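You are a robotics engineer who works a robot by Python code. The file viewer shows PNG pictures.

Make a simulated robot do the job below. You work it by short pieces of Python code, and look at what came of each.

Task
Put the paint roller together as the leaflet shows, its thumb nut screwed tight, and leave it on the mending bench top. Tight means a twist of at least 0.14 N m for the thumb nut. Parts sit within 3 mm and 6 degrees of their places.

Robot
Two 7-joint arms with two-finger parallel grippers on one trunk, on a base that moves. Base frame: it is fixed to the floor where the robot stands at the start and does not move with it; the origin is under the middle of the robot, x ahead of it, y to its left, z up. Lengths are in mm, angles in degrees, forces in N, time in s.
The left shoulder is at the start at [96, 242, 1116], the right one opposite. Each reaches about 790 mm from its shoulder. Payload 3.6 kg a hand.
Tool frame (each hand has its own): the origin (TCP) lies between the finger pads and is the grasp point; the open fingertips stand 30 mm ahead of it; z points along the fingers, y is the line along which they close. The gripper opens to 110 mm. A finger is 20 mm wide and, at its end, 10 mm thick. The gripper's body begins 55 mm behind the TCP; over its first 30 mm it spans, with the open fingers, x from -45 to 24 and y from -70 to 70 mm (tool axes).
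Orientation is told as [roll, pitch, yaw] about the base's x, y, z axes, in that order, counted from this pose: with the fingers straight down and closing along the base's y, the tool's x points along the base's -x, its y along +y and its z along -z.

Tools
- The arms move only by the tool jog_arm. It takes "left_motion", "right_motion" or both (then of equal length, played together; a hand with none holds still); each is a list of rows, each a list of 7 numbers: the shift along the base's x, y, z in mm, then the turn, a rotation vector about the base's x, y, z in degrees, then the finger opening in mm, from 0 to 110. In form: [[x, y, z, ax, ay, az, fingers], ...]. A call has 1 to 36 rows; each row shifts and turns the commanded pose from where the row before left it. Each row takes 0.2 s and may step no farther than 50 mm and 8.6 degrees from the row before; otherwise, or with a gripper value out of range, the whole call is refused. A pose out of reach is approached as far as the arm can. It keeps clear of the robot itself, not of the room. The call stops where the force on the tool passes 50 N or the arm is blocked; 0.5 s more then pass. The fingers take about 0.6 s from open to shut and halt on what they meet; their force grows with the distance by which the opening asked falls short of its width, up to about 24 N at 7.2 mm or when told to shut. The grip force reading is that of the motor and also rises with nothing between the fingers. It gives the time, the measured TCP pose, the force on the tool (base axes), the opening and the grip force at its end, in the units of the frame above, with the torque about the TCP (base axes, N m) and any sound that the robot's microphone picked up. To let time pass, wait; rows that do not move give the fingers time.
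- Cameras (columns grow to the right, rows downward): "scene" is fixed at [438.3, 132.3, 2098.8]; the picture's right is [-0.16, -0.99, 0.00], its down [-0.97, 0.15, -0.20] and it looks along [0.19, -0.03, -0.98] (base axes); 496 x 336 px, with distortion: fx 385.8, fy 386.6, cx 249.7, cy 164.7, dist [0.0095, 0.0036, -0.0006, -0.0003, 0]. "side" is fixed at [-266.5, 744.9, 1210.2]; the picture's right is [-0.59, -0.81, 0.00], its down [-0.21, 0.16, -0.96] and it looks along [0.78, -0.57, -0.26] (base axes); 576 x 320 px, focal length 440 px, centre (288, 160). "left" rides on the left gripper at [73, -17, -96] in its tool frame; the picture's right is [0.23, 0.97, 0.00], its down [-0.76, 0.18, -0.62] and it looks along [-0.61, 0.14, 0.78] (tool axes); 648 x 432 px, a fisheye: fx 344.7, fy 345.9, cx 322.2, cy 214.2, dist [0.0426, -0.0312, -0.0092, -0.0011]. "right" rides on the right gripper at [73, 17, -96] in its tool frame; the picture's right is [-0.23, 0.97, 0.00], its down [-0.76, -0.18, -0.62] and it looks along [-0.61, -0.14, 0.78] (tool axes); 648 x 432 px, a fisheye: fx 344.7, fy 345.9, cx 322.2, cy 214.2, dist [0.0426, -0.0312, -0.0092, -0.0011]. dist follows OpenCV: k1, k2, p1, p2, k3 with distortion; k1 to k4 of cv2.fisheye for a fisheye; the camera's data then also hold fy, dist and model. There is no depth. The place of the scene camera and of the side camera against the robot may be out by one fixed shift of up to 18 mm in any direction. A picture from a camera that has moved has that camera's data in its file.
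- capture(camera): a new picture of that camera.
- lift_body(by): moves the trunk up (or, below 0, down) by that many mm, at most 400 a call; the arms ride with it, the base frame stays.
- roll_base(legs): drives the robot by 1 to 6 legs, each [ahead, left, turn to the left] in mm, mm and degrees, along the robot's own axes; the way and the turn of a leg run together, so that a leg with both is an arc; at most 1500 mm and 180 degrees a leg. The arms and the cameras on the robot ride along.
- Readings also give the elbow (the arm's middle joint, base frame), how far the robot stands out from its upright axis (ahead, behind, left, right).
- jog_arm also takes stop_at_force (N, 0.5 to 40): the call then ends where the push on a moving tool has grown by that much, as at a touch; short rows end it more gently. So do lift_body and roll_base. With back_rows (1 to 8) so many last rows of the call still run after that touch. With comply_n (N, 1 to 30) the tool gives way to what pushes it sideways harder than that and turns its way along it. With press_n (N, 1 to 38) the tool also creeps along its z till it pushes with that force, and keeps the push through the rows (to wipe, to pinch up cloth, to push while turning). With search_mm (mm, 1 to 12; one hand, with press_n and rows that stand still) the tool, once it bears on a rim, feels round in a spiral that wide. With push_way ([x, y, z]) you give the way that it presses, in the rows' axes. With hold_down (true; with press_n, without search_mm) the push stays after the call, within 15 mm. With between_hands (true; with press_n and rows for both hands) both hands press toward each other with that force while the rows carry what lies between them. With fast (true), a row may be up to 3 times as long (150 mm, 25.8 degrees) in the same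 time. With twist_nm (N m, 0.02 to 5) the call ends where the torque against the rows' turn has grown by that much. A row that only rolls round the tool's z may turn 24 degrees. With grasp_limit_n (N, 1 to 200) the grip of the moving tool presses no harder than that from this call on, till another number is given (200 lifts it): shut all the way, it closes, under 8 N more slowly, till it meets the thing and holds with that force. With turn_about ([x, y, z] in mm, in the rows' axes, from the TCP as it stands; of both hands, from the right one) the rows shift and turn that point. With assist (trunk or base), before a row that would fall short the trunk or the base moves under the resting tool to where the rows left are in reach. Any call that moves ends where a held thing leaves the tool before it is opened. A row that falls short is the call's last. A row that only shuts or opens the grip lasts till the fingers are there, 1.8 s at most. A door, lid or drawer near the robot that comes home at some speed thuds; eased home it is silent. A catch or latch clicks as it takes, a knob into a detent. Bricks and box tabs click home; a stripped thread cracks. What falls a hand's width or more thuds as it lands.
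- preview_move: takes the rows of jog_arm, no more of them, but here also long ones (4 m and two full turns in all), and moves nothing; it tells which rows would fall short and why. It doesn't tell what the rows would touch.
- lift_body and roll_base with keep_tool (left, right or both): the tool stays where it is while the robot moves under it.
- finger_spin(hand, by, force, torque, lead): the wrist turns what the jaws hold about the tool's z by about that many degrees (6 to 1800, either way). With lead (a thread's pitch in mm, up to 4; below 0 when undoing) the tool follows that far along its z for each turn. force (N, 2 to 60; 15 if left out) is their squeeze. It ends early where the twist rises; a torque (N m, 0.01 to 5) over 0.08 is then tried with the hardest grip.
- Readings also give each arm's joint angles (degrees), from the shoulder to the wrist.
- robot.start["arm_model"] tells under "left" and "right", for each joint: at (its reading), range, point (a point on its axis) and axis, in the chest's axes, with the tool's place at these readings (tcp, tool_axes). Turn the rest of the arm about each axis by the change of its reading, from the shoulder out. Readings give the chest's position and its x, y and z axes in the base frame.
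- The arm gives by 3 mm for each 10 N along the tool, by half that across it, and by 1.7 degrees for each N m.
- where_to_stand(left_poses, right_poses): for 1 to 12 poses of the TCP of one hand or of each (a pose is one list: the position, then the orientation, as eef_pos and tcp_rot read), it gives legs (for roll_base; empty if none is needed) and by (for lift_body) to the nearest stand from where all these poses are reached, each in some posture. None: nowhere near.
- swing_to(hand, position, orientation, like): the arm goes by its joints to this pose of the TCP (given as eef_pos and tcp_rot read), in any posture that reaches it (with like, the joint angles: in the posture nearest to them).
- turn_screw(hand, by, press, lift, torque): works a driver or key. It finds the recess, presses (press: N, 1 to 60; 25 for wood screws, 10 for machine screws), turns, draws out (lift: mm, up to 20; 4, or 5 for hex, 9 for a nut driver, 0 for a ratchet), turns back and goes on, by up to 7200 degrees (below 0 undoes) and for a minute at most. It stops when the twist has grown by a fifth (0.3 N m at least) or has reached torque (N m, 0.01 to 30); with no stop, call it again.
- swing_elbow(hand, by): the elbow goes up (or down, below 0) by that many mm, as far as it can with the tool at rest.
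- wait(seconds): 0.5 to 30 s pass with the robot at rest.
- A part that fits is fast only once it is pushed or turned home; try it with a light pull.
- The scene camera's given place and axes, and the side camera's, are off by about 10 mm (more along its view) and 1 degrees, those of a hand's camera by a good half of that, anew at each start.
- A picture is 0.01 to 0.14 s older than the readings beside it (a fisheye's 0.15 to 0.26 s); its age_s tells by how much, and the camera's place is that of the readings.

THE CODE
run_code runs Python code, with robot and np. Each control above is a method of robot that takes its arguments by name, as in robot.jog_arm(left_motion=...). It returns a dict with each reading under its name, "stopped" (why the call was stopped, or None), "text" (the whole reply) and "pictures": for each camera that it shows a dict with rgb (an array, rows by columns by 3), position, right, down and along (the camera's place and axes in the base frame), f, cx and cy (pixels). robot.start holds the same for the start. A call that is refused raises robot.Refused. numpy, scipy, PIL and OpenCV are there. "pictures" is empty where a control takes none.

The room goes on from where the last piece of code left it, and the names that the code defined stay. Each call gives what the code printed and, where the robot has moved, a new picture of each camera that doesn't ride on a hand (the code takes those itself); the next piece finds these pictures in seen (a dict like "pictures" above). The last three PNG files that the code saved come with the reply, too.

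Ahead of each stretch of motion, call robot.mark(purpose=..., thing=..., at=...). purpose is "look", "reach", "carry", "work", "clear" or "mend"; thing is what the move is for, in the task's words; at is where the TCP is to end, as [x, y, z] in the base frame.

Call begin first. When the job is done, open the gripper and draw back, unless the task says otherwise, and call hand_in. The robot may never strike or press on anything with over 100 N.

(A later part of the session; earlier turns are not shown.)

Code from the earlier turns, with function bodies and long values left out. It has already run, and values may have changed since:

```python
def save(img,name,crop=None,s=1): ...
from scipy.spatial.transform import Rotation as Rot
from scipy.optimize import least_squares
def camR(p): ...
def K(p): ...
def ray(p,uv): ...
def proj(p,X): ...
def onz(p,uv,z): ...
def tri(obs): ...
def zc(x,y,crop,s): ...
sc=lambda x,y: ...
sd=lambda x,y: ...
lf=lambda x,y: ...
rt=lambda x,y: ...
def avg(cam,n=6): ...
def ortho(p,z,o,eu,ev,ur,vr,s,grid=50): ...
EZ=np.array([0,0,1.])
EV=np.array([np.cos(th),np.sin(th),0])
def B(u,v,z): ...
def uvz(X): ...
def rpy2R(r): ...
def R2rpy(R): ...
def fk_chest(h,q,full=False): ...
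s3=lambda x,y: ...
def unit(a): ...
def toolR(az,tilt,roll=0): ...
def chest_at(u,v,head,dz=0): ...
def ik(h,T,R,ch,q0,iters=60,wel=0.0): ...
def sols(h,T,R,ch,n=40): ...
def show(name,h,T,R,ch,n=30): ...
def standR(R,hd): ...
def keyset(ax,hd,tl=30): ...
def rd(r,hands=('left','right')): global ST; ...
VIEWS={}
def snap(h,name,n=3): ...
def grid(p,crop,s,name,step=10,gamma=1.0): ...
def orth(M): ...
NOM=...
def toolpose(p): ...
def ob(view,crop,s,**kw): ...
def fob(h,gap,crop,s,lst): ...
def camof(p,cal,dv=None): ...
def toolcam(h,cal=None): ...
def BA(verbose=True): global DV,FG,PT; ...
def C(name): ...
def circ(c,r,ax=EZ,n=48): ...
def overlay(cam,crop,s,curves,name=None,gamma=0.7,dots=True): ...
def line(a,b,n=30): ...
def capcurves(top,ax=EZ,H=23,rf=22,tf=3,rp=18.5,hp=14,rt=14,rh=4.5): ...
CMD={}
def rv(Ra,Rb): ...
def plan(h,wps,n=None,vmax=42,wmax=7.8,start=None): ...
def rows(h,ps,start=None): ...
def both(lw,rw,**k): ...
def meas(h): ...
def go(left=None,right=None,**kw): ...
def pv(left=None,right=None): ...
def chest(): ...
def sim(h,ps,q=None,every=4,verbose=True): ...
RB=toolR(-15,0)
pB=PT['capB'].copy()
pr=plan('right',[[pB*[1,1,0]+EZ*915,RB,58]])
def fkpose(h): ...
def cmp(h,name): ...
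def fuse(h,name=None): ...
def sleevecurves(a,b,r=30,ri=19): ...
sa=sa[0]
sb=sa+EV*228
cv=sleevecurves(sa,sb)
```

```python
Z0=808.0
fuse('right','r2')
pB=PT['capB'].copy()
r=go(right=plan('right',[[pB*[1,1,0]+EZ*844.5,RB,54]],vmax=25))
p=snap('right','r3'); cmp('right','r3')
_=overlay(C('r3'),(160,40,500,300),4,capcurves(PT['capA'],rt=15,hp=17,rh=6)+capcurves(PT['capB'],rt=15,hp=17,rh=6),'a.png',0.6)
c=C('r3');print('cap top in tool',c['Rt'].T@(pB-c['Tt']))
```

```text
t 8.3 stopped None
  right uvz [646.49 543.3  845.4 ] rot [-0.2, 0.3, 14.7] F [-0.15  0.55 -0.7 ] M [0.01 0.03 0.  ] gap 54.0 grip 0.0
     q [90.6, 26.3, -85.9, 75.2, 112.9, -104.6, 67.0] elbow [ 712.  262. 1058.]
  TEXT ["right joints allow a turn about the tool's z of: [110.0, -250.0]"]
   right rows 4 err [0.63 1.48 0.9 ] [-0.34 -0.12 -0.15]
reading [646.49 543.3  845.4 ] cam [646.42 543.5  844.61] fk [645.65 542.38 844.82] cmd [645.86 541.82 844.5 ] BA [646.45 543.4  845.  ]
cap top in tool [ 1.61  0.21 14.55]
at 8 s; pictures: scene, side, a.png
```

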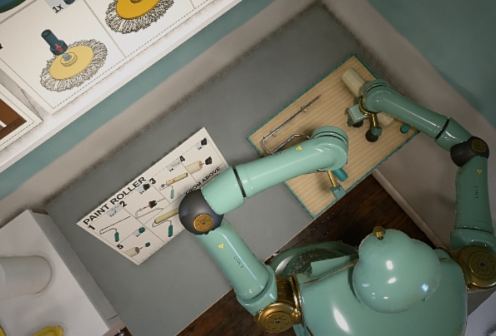

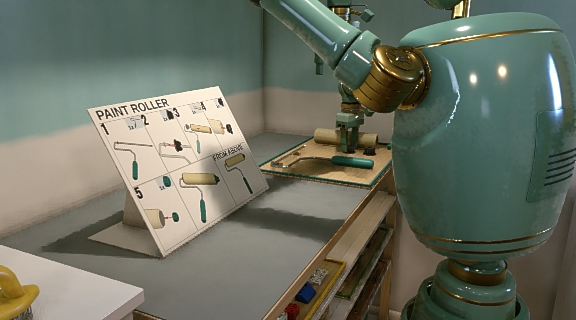

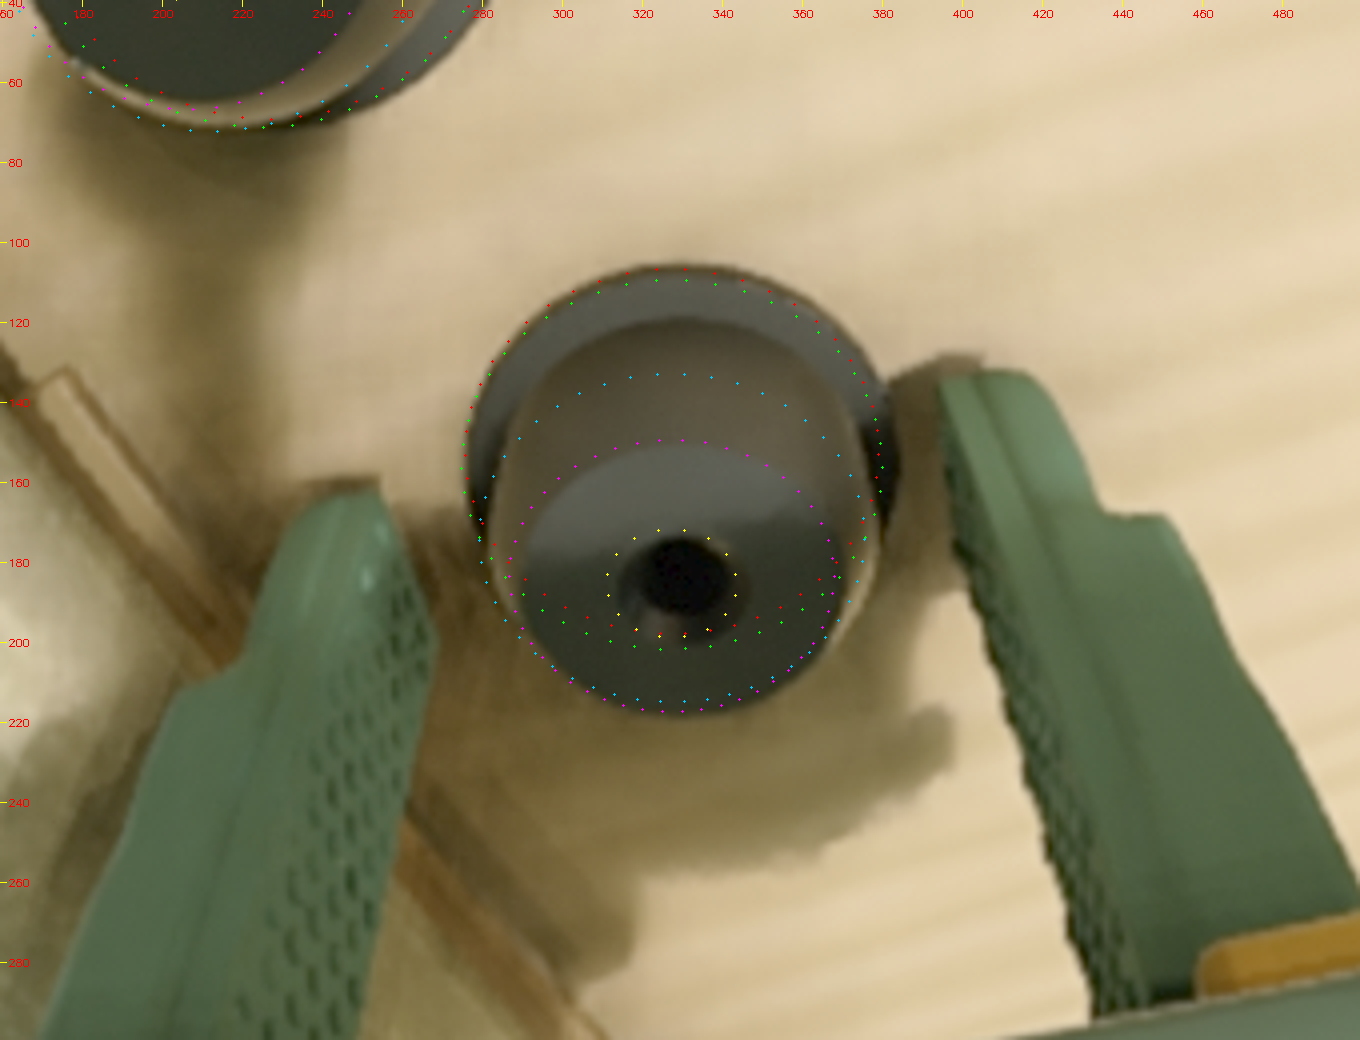

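```python
ob('r3',(160,40),4,capB=(684,590))
fob('right',54,(160,40),4,[(1,1,939,378),(1,-1,376,487),(-1,-1,436,646)])
def grip(h,gap,n=1,**kw):
    c=CMD[h]; return go(**{h:[[c[0],c[1],gap]]*n},**kw)
r=grip('right',0)
p=snap('right','r4'); cmp('right','r4')
_=grid(p,(200,80,460,260),5,'a.png',20,0.6)
BA()
```

```text
t 8.9 stopped None
  right uvz [646.94 542.69 845.  ] rot [-0.1, 0.2, 15.0] F [ 0.1  -1.44  0.5 ] M [-0.01  0.03  0.06] gap 35.7 grip 23.9
     q [90.6, 26.4, -85.8, 75.2, 113.1, -104.8, 66.6] elbow [ 711.  262. 1061.]
  TEXT ["right joints allow a turn about the tool's z of: [110.0, -250.0]"]
   right rows 1 err [1.08 0.87 0.5 ] [-0.22 -0.05  0.15]
reading [646.94 542.69 845.  ] cam [647.75 543.66 845.2 ] fk [646.36 541.77 845.36] cmd [645.86 541.82 844.5 ] BA [647.35 543.18 845.1 ]
cost 46.28882970552622 124 finger [ 9.65  1.57 29.33]
scene [ -3.55   0.63 -10.67  -0.51   0.33  -0.71] +- [7.07 7.   4.27 0.32 0.31 0.14]
side [ -5.68   6.53 -19.26   0.38   0.06   0.14] +- [5.02 4.16 4.7  0.21 0.18 0.28]
left [-3.5   4.67  3.07  0.85  0.04 -0.48] +- [0.57 0.41 1.23 0.16 0.12 0.1 ]
right [-1.78 -2.63  4.27 -0.05  0.07  0.68] +- [0.6  0.37 1.3  0.14 0.12 0.1 ]
b1 [476.03 608.01 825.2 ] +- [0.98 0.81 1.71]
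b2 [443.17 637.57 827.28] +- [1.04 0.89 1.74]
capA [650.38 471.16 831.  ] +- [0.87 0.56 1.73]
capB [645.39 542.03 831.  ] +- [1.01 0.52 1.74]
collar [356.59 691.35 825.29] +- [1.71 1.08 2.45]
lBL [-221.79  633.67  806.63] +- [1.63 2.42 2.14]
lBR [198.49 628.4  806.52] +- [1.29 1.15 2.13]
lTL [-220.3   781.7  1067.35] +- [1.83 2.73 2.02]
lTR [ 201.46  777.75 1067.44] +- [2.59 2.08 2.06]
nut [750.9  417.1  823.29] +- [0.96 0.81 1.8 ]
tFL [319.08 738.76 814.24] +- [1.57 1.18 1.72]
tFR [810.   733.1  814.24] +- [2.19 1.39 1.72]
tNL [313.16 387.56 814.22] +- [0.93 0.91 1.71]
tNR [805.67 382.7  814.16] +- [1.01 1.07 1.7 ]
tip [609.24 689.39 825.84] +- [1.64 0.99 2.08]
[('side', 'lBR', array([ 0.1, -1.2])), ('r0', 'nut', array([-0.3,  1.3])), ('right', 'finger', 54, 1, -1, array([0.6, 1. ])), ('right', 'finger', 54, -1, -1, array([-0.1, -1.4]))]
at 9 s; pictures: scene, side, a.png
```

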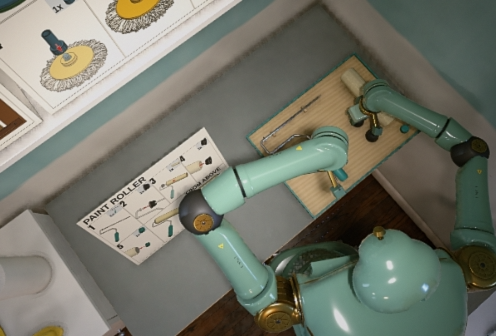

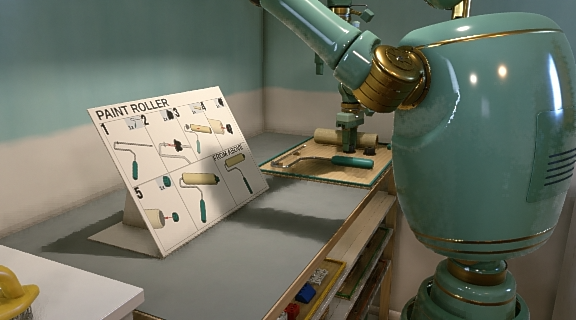

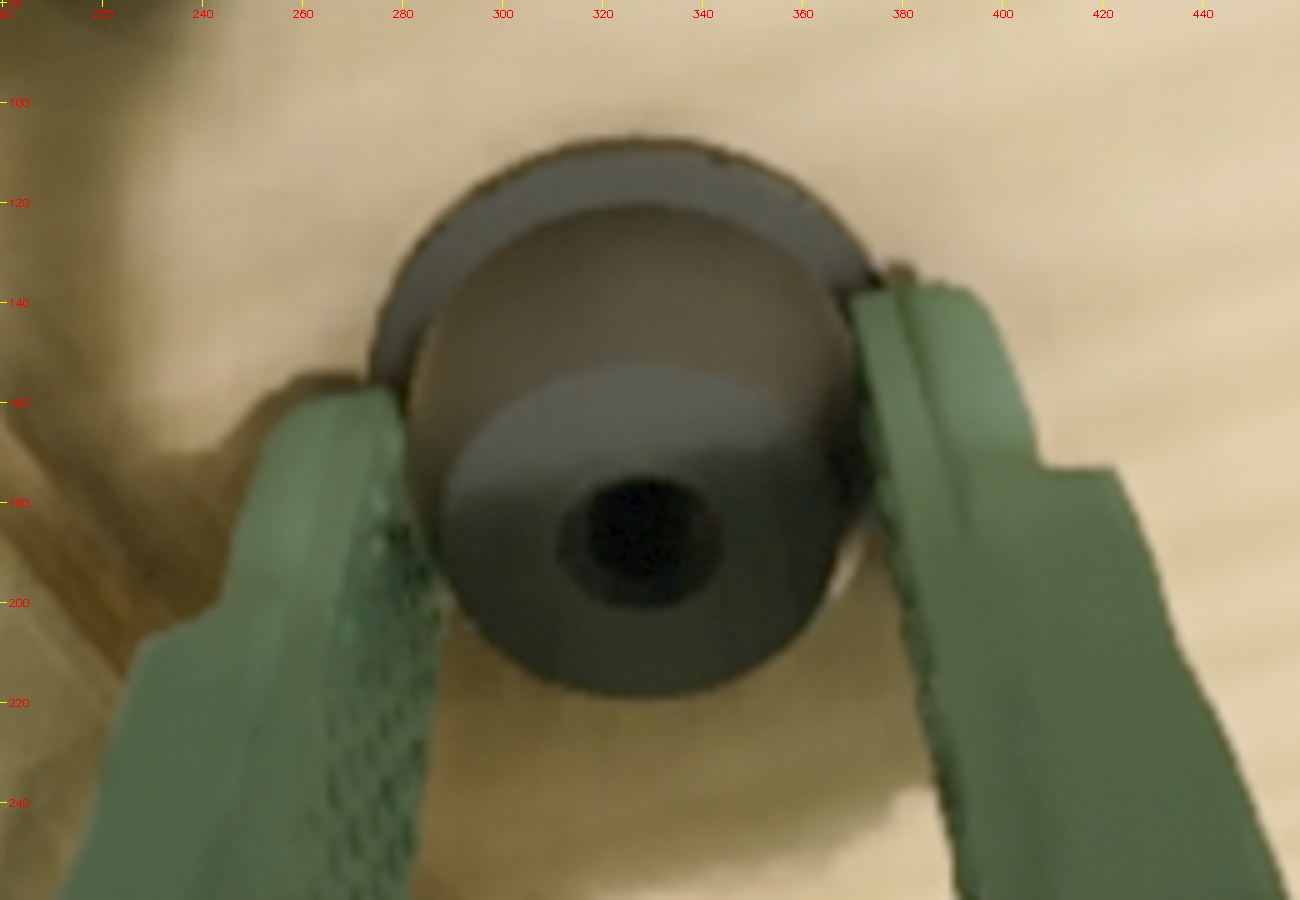

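```python
fuse('right','r4'); fuse('left','l1')
HP=B(470,515,1000); RR=toolR(75,90,15); RL=toolR(-105,90,-90)
capin=np.array([1.2,0,36.5])
pl,pr=both([[HP-RL[:,2]*65,RL,60]],[[CMD['right'][0]+EZ*35,RB,0],[HP-RR@capin,RR,0]])
pv(pl,pr); sim('left',pl);sim('right',pr)
print(uvz([p[0] for p in pr]).round())
```

```text
every row is in reach
    3 [129  37 -87 115 146 -96 112] [  26  600 1235] err 0.0 dq 6
    7 [108  49 -77 125 124 -70 102] [ -24  613 1145] err 0.0 dq 7
    11 [ 85  55 -71 128 107 -39  85] [ -61  598 1064] err 0.0 dq 8
    15 [ 55  50 -57 123 120 -20  45] [-63 562 969] err 0.0 dq 8
    16 [ 53  49 -55 122 121 -21  42] [-62 557 960] err 0.0 dq 2
    3 [  91   34  -76   84  117 -101   56] [ 738  227 1071] err 0.0 dq 7
    7 [ 80  42 -59  92 124 -86  27] [ 754  178 1038] err 0.0 dq 8
    11 [ 66  40 -44  94 139 -79  -4] [738 162 982] err 0.0 dq 7
    15 [ 53  28 -34  92 152 -86 -26] [687 179 918] err 0.0 dq 3
    16 [ 52  27 -32  92 152 -88 -26] [680 181 912] err 0.0 dq 2
[[ 647.  543.  855.]
 [ 647.  543.  880.]
 [ 646.  543.  898.]
 [ 644.  542.  914.]
 [ 640.  541.  928.]
 [ 635.  539.  941.]
 [ 628.  538.  953.]
 [ 619.  536.  964.]
 [ 610.  533.  973.]
 [ 598.  530.  981.]
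 [ 586.  527.  987.]
 [ 572.  523.  992.]
 [ 556.  519.  996.]
 [ 539.  515.  999.]
 [ 521.  510. 1001.]
 [ 509.  507. 1001.]
 [ 505.  506. 1001.]]
at 9 s; pictures: scene, side
```

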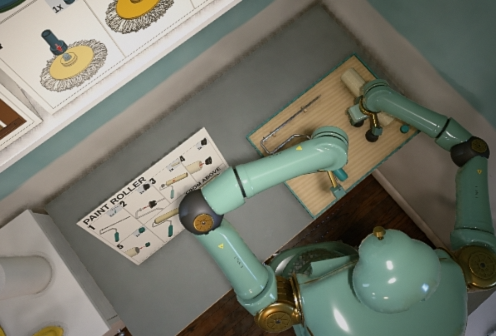

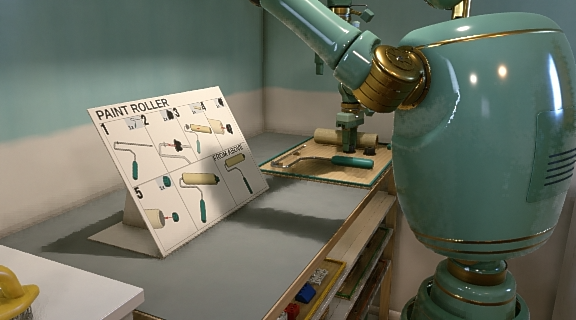

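```python
robot.mark(purpose='carry',thing='end cap',at=list(pr[-1][0]))
r=go(pl,pr)
snap('left','l5');snap('right','r5');cmp('left','l5');cmp('right','r5')
c=C('r5'); top=c['Tt']+c['Rt']@np.array([1.2,0,14]); ax=-c['Rt'][:,2]
_=overlay(C('l5'),(160,20,500,300),4,capcurves(top,ax,H=22.5,rt=15,hp=17,rh=6),'a.png',0.6)
_=overlay(C('r5'),(160,20,500,300),4,capcurves(top,ax,H=22.5,rt=15,hp=17,rh=6),'b.png',0.6)
```

```text
t 13.4 stopped None
  left uvz [405.46 530.35 999.6 ] rot [-89.7, 0.0, 15.1] F [ 0.31 -0.06 -1.  ] M [ 0.    0.01 -0.01] gap 59.8 grip 0.0
     q [55.6, 50.8, -58.0, 123.2, 122.5, -18.1, 40.6] elbow [-63. 565. 969.]
  right uvz [ 504.31  503.49 1001.4 ] rot [91.0, -74.7, 13.9] F [1.06 0.43 0.7 ] M [-0.   -0.02 -0.01] gap 35.0 grip 24.1
     q [53.3, 29.3, -36.2, 93.0, 154.3, -84.2, -29.1] elbow [691. 178. 918.]
  TEXT ["left joints allow a turn about the tool's z of: [240.0, -170.0]", "right joints allow a turn about the tool's z of: [210.0, -200.0]"]
   left rows 17 err [-1.75 -1.47 -0.4 ] [0.08 0.29 0.25]
   right rows 17 err [-1.03 -2.37  0.24] [-0.22  0.33  0.02]
reading [405.46 530.35 999.6 ] cam [408.26 529.68 999.74] fk [ 406.23  529.45 1000.19] cmd [ 407.21  531.82 1000.  ] BA [406.86 530.02 999.67]
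reading [ 504.31  503.49 1001.4 ] cam [ 503.43  505.39 1002.  ] fk [ 503.15  502.9  1001.47] cmd [ 505.34  505.85 1001.16] BA [ 503.87  504.44 1001.7 ]
at 13 s; pictures: scene, side, a.png, b.png
```

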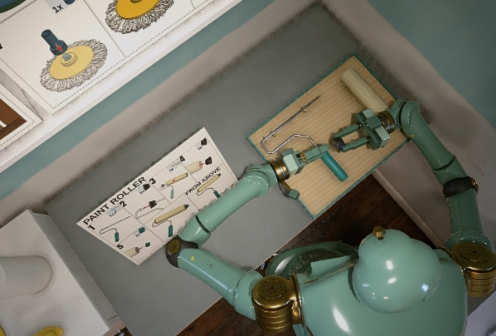

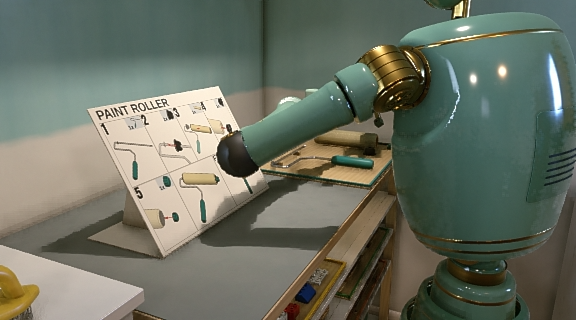

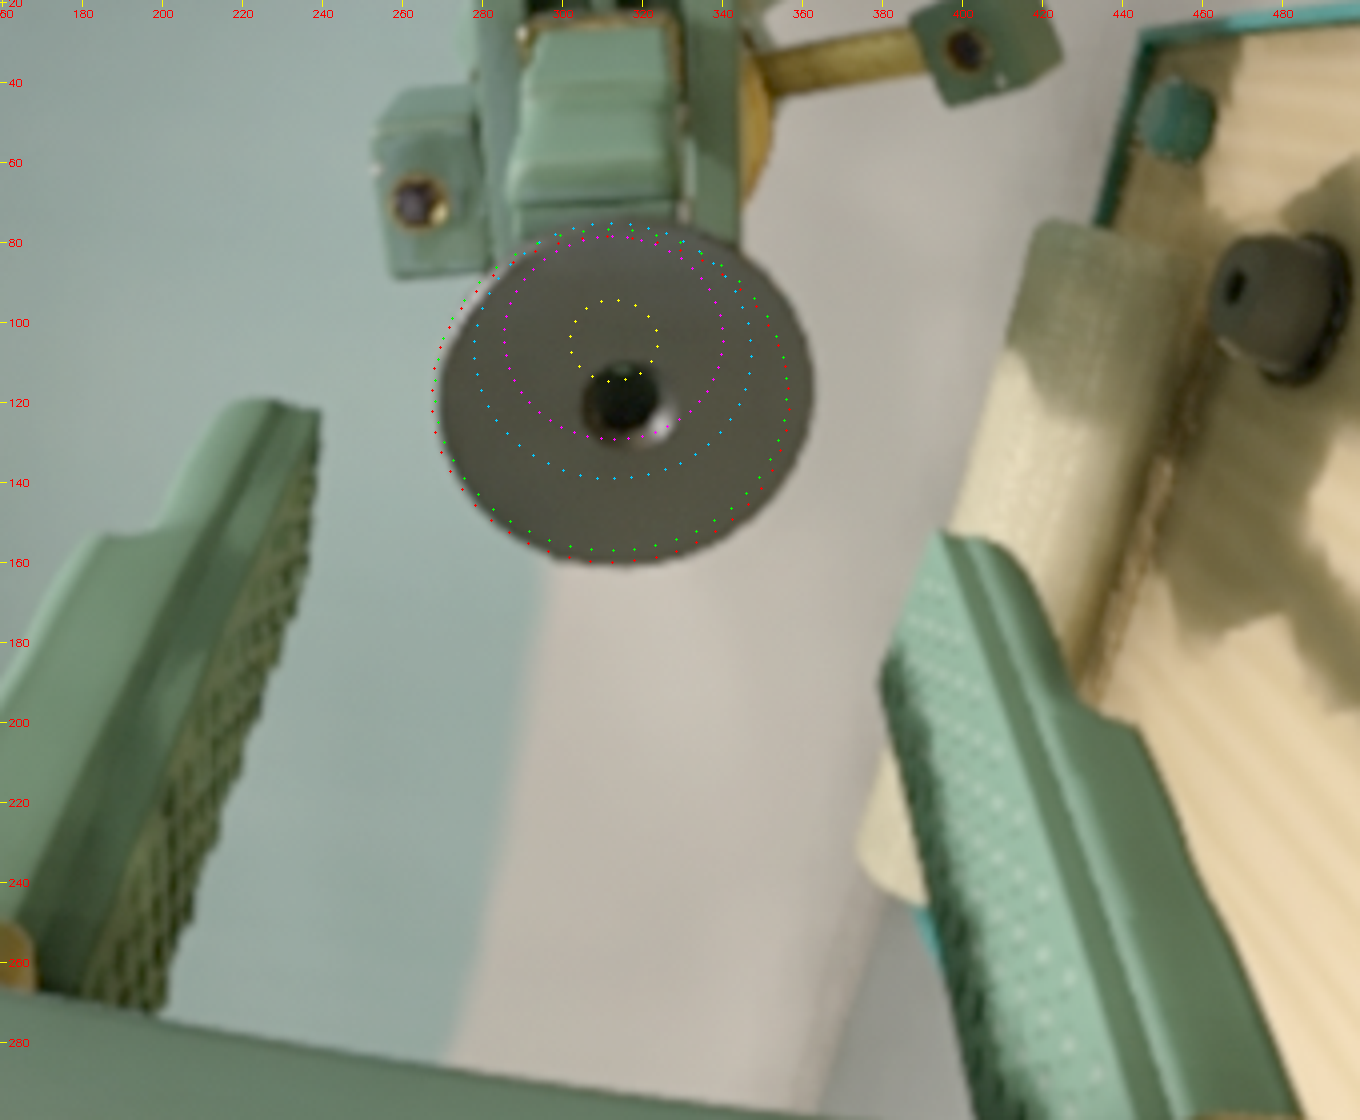

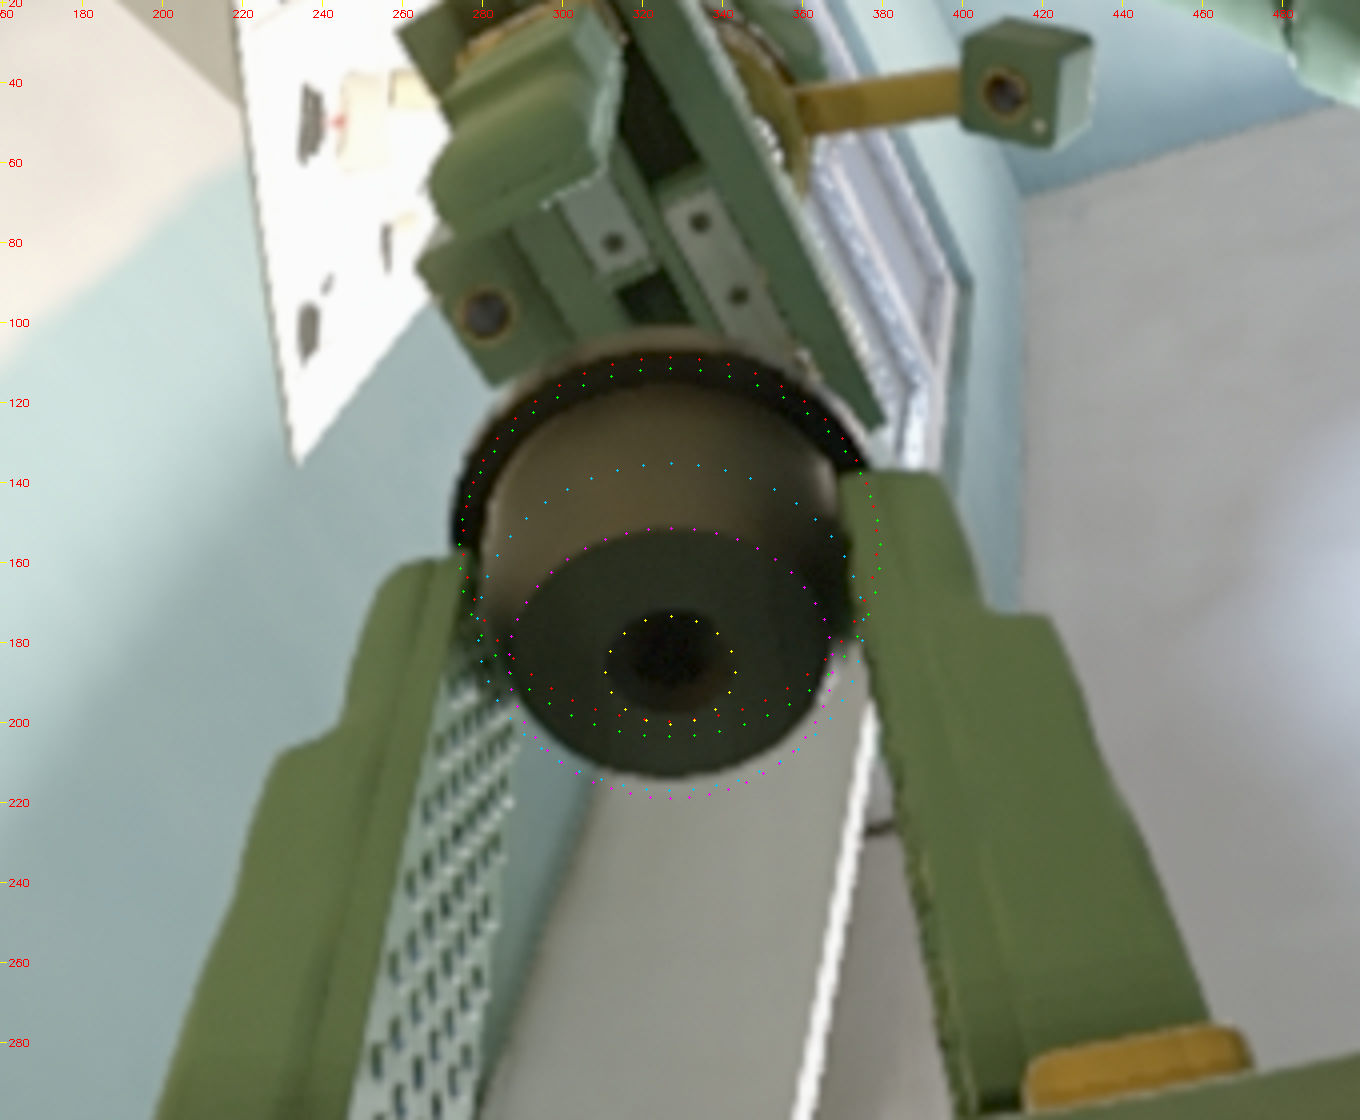

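```python
ob('l5',(160,20),4,capA=(1236,286),tNR=(1142,36))
fob('left',59.8,(160,20),4,[(1,-1,321,410),(1,1,937,531),(-1,1,879,684)])
from scipy.ndimage import map_coordinates, gaussian_filter
def pdist(uv,poly):
    a=poly[:-1];d=poly[1:]-a;out=[]
    for p in uv:
        t=np.clip(((p-a)*d).sum(1)/(d*d).sum(1),0,1); e=p-(a+t[:,None]*d); i=np.argmin((e*e).sum(1))
        out.append(np.linalg.norm(e[i])*np.sign(d[i,0]*e[i,1]-d[i,1]*e[i,0]))
    return np.array(out)
def px(crop,s,l): return np.array([zc(x,y,crop,s) for x,y in l])
DIM=dict(H=22.5,rf=22.3,tf=3.,rp=18.5,rt=15.,rh=6.)
def capc(top,ax,k,D):
    h,r={'top':(0,D['rt']),'hole':(0,D['rh']),'fo':(D['H'],D['rf']),'fi':(D['H']-D['tf'],D['rf']),'root':(D['H']-D['tf'],D['rp']),'ohole':(D['H'],D['rh'])}[k]
    return circ(top-ax*h,r,ax,72)
def fitcap(data,top0,ax0,free=(),sax=10,spos=20):
    a1=unit(np.cross(ax0,[.3,.5,.8]));a2=np.cross(ax0,a1)
    def un(x):
        D=dict(DIM); D.update(zip(free,x[5:])); return top0+x[:3],unit(ax0+np.radians(x[3])*a1+np.radians(x[4])*a2),D
    def res(x):
        top,ax,D=un(x)
        return np.concatenate([pdist(uv,proj(c,capc(top,ax,k,D)))/0.5 for c,k,uv in data]+[x[:3]/spos,x[3:5]/sax,[(D[f]-DIM[f])/1.0 for f in free]])
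    s=least_squares(res,np.r_[np.zeros(5),[DIM[f] for f in free]]); print('rms',np.sqrt(np.mean(s.fun**2))*0.5,'sig',np.sqrt(np.diag(np.linalg.inv(s.jac.T@s.jac))))
    return un(s.x)
BA(False)
c3,c4,c2=C('r3'),C('r4'),C('r2')
d=[(c3,'top',px((160,40),4,[(684,443),(600,462),(540,515),(525,560),(560,660),(684,717),(780,685),(838,560),(780,470)])),
(c3,'hole',px((160,40),4,[(684,537),(618,590),(684,647),(750,590)])),
(c3,'fo',px((160,40),4,[(684,262),(580,285),(790,287),(500,355),(870,360)])),
(c3,'root',px((160,40),4,[(684,316),(600,335),(770,337),(540,385),(828,390)])),
(c2,'top',px((200,0),5,[(624,484),(530,515),(487,600),(530,700),(624,735),(720,700),(760,605),(720,518)])),
(c2,'fo',px((200,0),5,[(624,357),(490,410),(760,410),(435,530),(815,540)])),
(c2,'root',px((200,0),5,[(624,400),(530,430),(720,432)]))]
top,ax,D=fitcap(d,PT['capB'],EZ,('H','rf','rp','rt','rh'),sax=0.01); print(uvz(top),D); DIM.update(D)
c5,l5=C('r5'),C('l5')
dr=[(c5,'top',px((160,20),4,[(668,528),(580,550),(515,625),(535,715),(600,765),(668,778),(760,750),(820,690),(825,610),(760,552)])),
(c5,'hole',px((160,20),4,[(668,608),(607,660),(668,713),(732,660)])),
(c5,'fo',px((160,20),4,[(668,324),(560,352),(780,352),(480,430),(850,425)])),
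(c5,'root',px((160,20),4,[(668,377),(580,398),(760,400),(520,445),(815,448)]))]
dl=[(l5,'fo',px((160,20),4,[(439,400),(465,485),(530,545),(620,567),(715,545),(790,470),(815,385)])),
(l5,'fi',px((160,20),4,[(500,275),(570,228),(700,230),(770,275)])),
(l5,'ohole',px((160,20),4,[(581,402),(628,360),(677,402),(628,446)]))]
t0=c5['Tt']+c5['Rt']@np.array([1.2,0,14]); a0=-c5['Rt'][:,2]
for dd in (dr,dl,dr+dl):
    top,ax,_=fitcap(dd,t0,a0); fo=top-ax*DIM['H']
    print('in right',c5['Rt'].T@(fo-c5['Tt']),c5['Rt'].T@ax,' in left',l5['Rt'].T@(fo-l5['Tt']),l5['Rt'].T@ax)
cv=[capc(top,ax,k,DIM) for k in('top','hole','fo','root','ohole')]
_=overlay(l5,(230,50,400,190),6,cv,'a.png',0.6);_=overlay(c5,(240,80,420,230),6,cv,'b.png',0.6)
```

```text
rms 0.47009796626830724 sig [0.37 0.06 0.61 0.01 0.01 0.44 0.16 0.17 0.09 0.11]
[645.73 542.7  829.48] {'H': np.float64(23.906331344395127), 'rf': np.float64(23.083914665751507), 'tf': 3.0, 'rp': np.float64(18.384043619657614), 'rt': np.float64(15.084929920157915), 'rh': np.float64(6.1588055568663265)}
rms 0.6859282698592272 sig [0.08 0.32 0.17 0.42 0.37]
in right [ 2.9  -0.   40.83] [-0.1  -0.01 -0.99]  in left [ 0.81  0.29 59.5 ] [-0.03 -0.1   0.99]
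rms 0.4536829763062452 sig [0.93 0.65 0.52 1.29 1.31]
in right [ 3.59 -0.29 35.88] [-0.11  0.   -0.99]  in left [ 0.73  1.03 64.44] [-0.02 -0.11  0.99]
rms 1.040013538802946 sig [0.07 0.17 0.11 0.29 0.32]
in right [ 3.71  0.52 38.53] [-0.09 -0.01 -1.  ]  in left [ 1.54  0.94 61.79] [-0.03 -0.08  1.  ]
at 13 s; pictures: a.png, b.png
```

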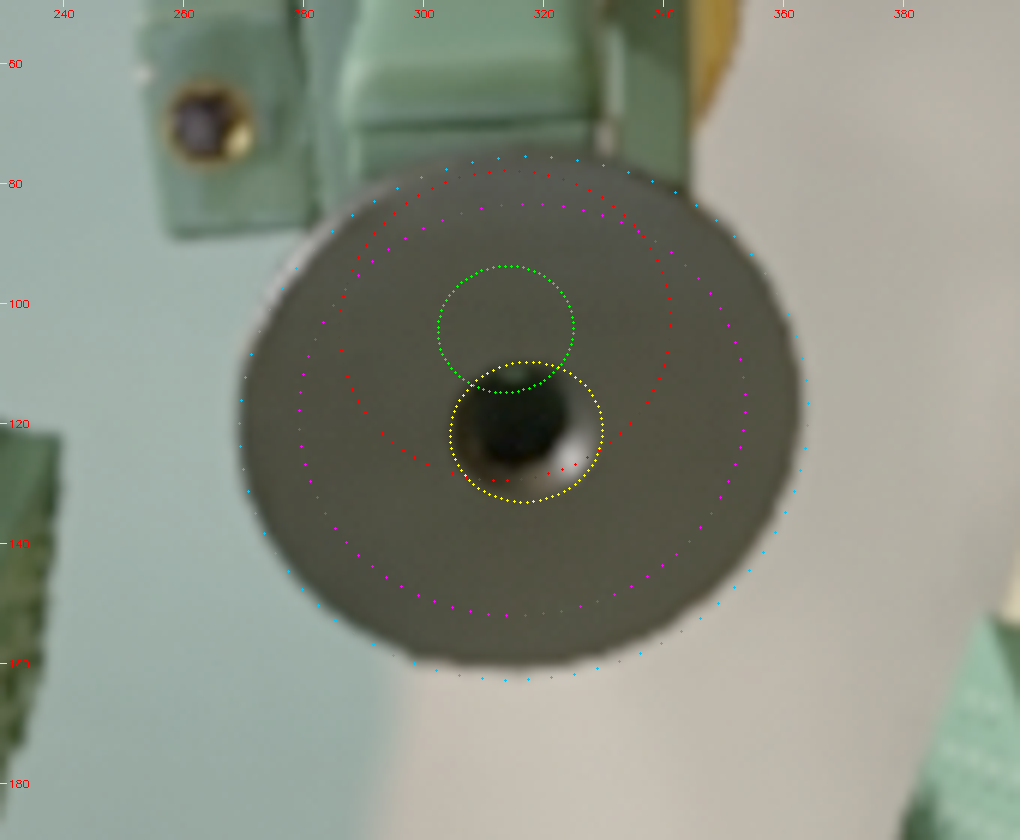

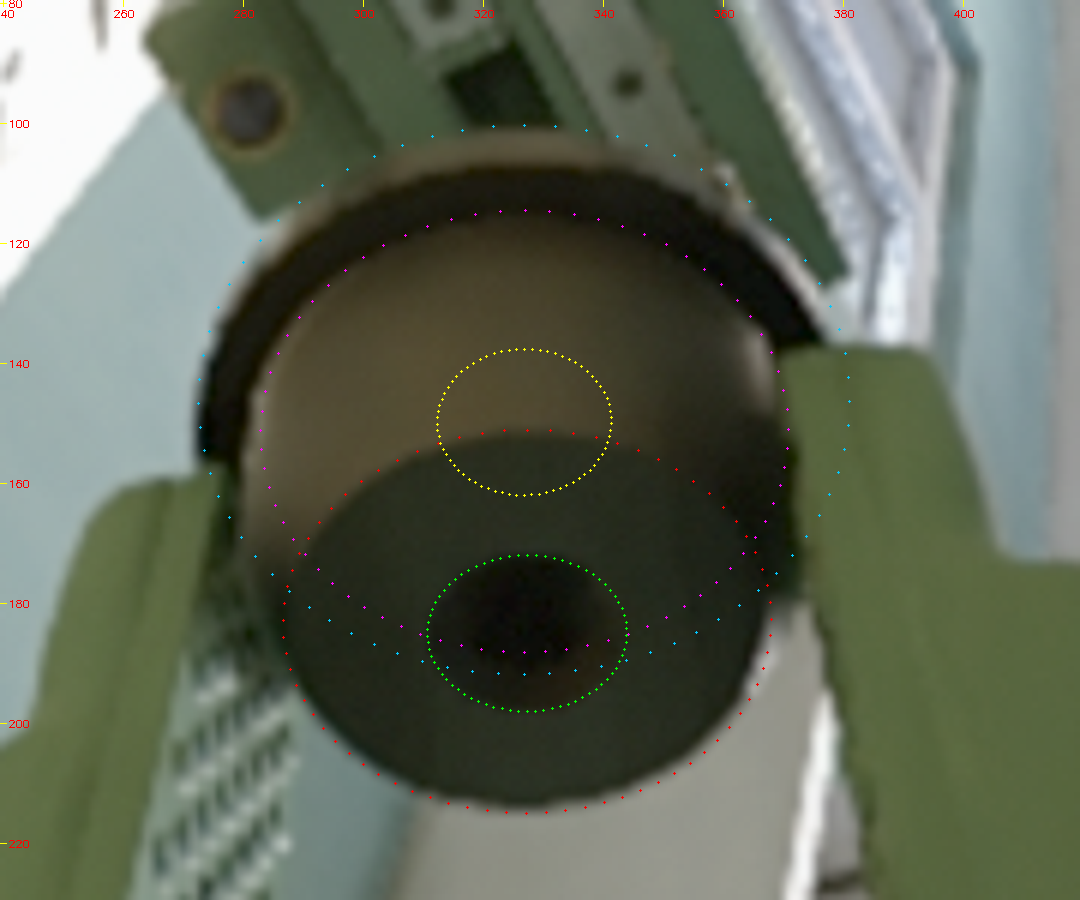

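```python
for k in ('H','rf','rp','rt','rh'): DIM[k]*=0.985
top,ax,_=fitcap(dr+dl,t0,a0); fo=top-ax*DIM['H']
print(l5['Rt'].T@(fo-l5['Tt']),l5['Rt'].T@ax,c5['Rt'].T@(fo-c5['Tt']),DIM)
def alignz(R,z):
    z=unit(z);c=np.cross(R[:,2],z);s=np.linalg.norm(c)
    return R if s<1e-9 else Rot.from_rotvec(c/s*np.arctan2(s,R[:,2]@z)).as_matrix()@R
CMD['left'][0],CMD['left'][1]=l5['Tt'],l5['Rt']
RLh=alignz(l5['Rt'],ax)
tgt=fo-ax*21.5
robot.mark(purpose='reach',thing='end cap',at=list(tgt))
r=go(left=plan('left',[[tgt,RLh,56]],vmax=14))
snap('left','l6');snap('right','r6')
cv=[capc(top,ax,k,DIM) for k in('top','hole','fo','root','ohole')]
_=overlay(C('l6'),(200,60,450,260),5,cv,'a.png',0.6);_=overlay(C('r6'),(200,20,460,240),5,cv,'b.png',0.6)
l6=C('l6');print(l6['Rt'].T@(fo-l6['Tt']),l6['Rt'].T@ax)
```

```text
rms 0.7754177154807809 sig [0.07 0.17 0.11 0.3  0.32]
[ 1.68  1.02 61.96] [-0.04 -0.08  1.  ] [ 3.83  0.64 38.37] {'H': np.float64(23.5477363742292), 'rf': np.float64(22.737655945765233), 'tf': 3.0, 'rp': np.float64(18.10828296536275), 'rt': np.float64(14.858655971355546), 'rh': np.float64(6.066423473513331)}
t 14.7 stopped None
  left uvz [444.61 516.99 998.  ] rot [-94.4, 0.1, 17.3] F [-0.09 -0.76 -0.2 ] M [ 0.03 -0.01 -0.01] gap 56.3 grip 0.2
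     q [58.0, 43.9, -64.1, 120.6, 113.6, -8.0, 41.0] elbow [-27. 568. 951.]
  TEXT ["left joints allow a turn about the tool's z of: [230.0, -180.0]"]
   left rows 4 err [-0.84 -0.46  1.26] [-0.08 -0.1  -0.04]
[-0.51  1.59 21.02] [0. 0. 1.]
at 15 s; pictures: scene, side, a.png, b.png
```

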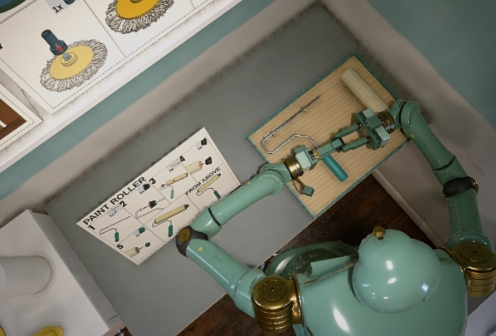

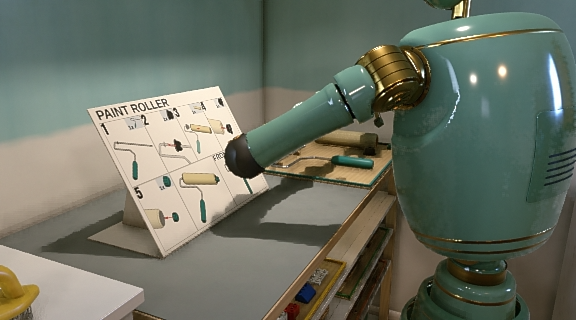

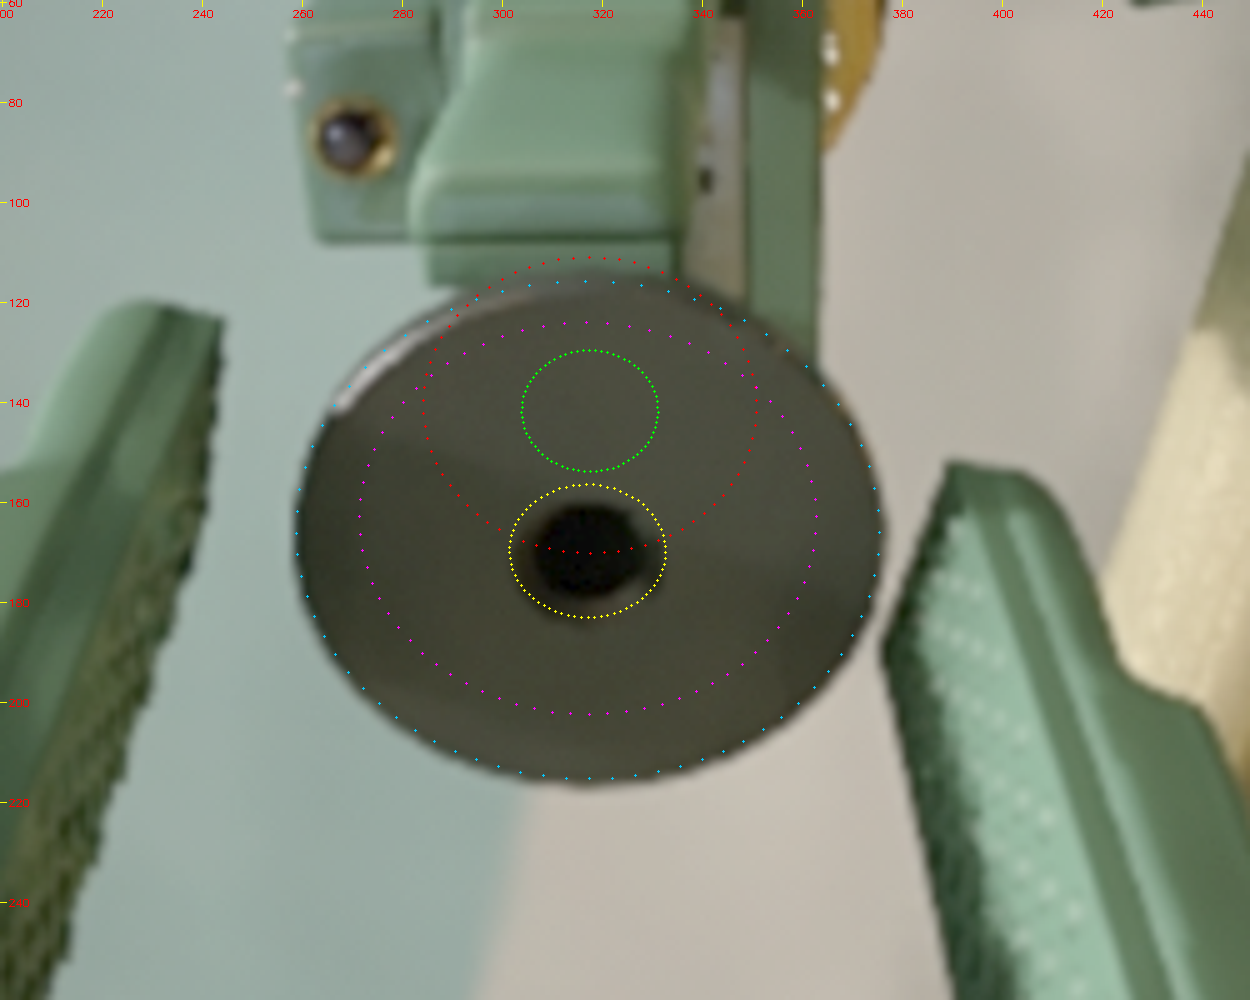

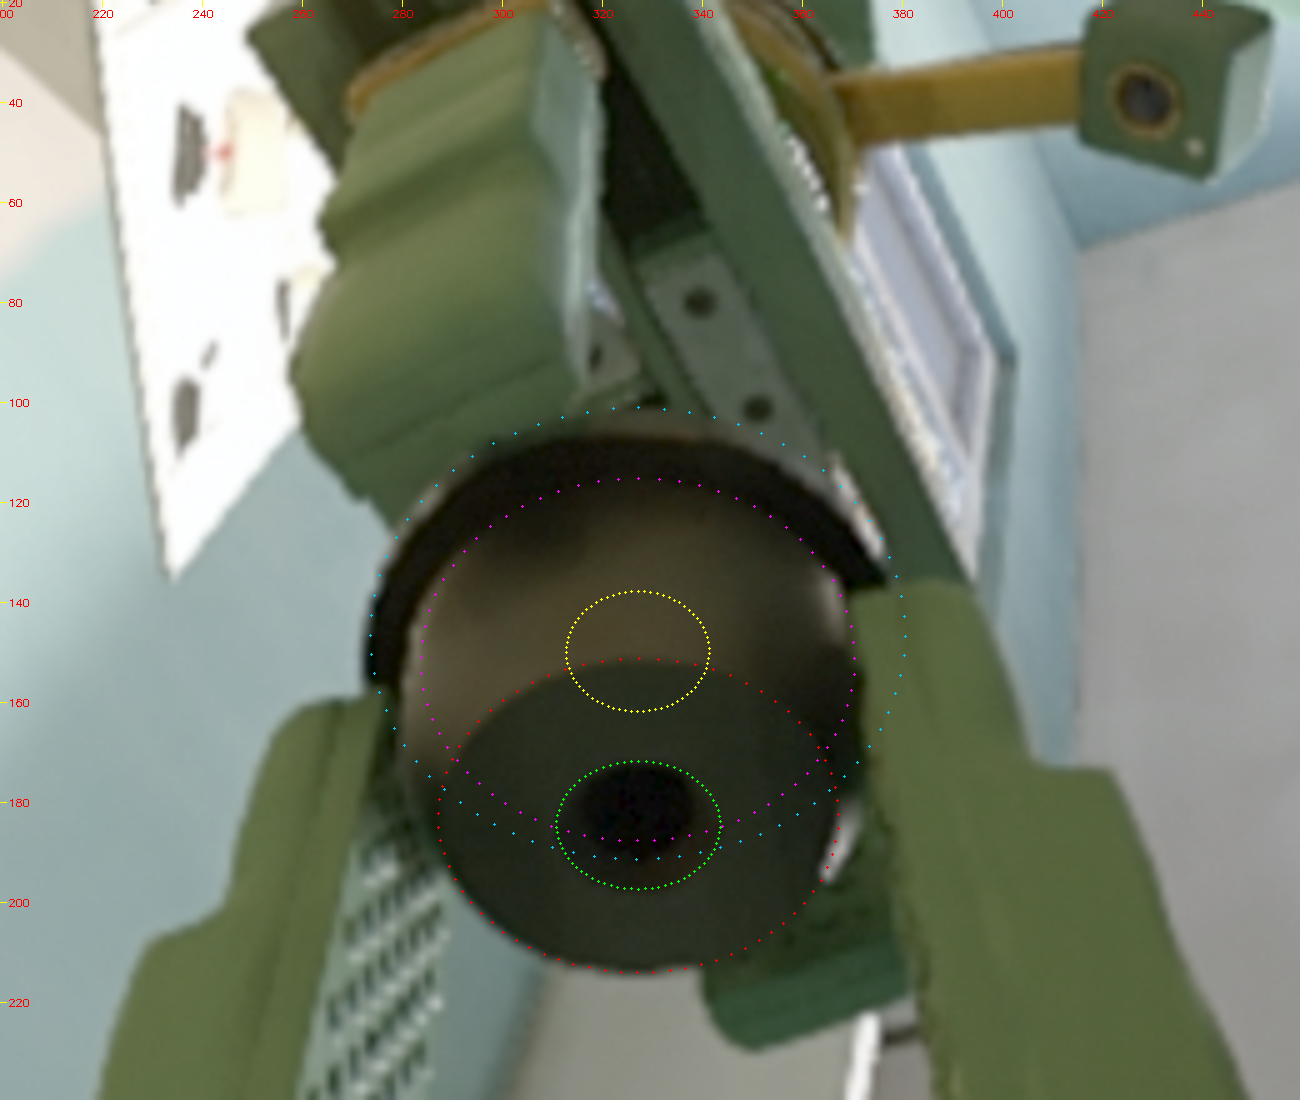

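```python
c=CMD['left']; T=c[0]+c[1][:,1]*1.3
r=go(left=[[T,c[1],52]])
r=grip('left',0); rd(r,['right'])
snap('left','l7')
_=overlay(C('l7'),(200,60,450,260),5,cv,'a.png',0.6)
```

```text
t 15.5 stopped None
  left uvz [444.91 519.13 996.5 ] rot [-94.3, 0.2, 17.3] F [-0.16 -0.48  0.  ] M [ 0.01 -0.05 -0.05] gap 52.3 grip 0.1
     q [57.2, 43.6, -63.4, 120.4, 114.0, -8.6, 40.6] elbow [-27. 571. 952.]
  TEXT ["left joints allow a turn about the tool's z of: [230.0, -180.0]"]
   left rows 1 err [-0.63  1.7   1.05] [-0.15  0.02 -0.04]
t 16.4 stopped None
  left uvz [446.09 518.57 998.5 ] rot [-94.6, -0.2, 17.6] F [0.71 2.24 0.3 ] M [ 0.06 -0.09  0.05] gap 45.4 grip 24.1
     q [57.0, 43.6, -63.2, 120.5, 113.5, -8.2, 40.3] elbow [-27. 567. 952.]
  TEXT ["left joints allow a turn about the tool's z of: [230.0, -180.0]"]
   left rows 1 err [0.55 1.14 3.05] [ 0.17 -0.36  0.26]
t 16.4 stopped None
  right uvz [ 503.11  504.41 1001.5 ] rot [90.4, -74.9, 14.6] F [-0.   -2.42 -0.2 ] M [-0.1   0.03  0.1 ] gap 35.0 grip 24.0
     q [53.6, 29.3, -36.3, 92.9, 154.4, -84.5, -29.1] elbow [692. 177. 922.]
at 16 s; pictures: scene, side, a.png
```

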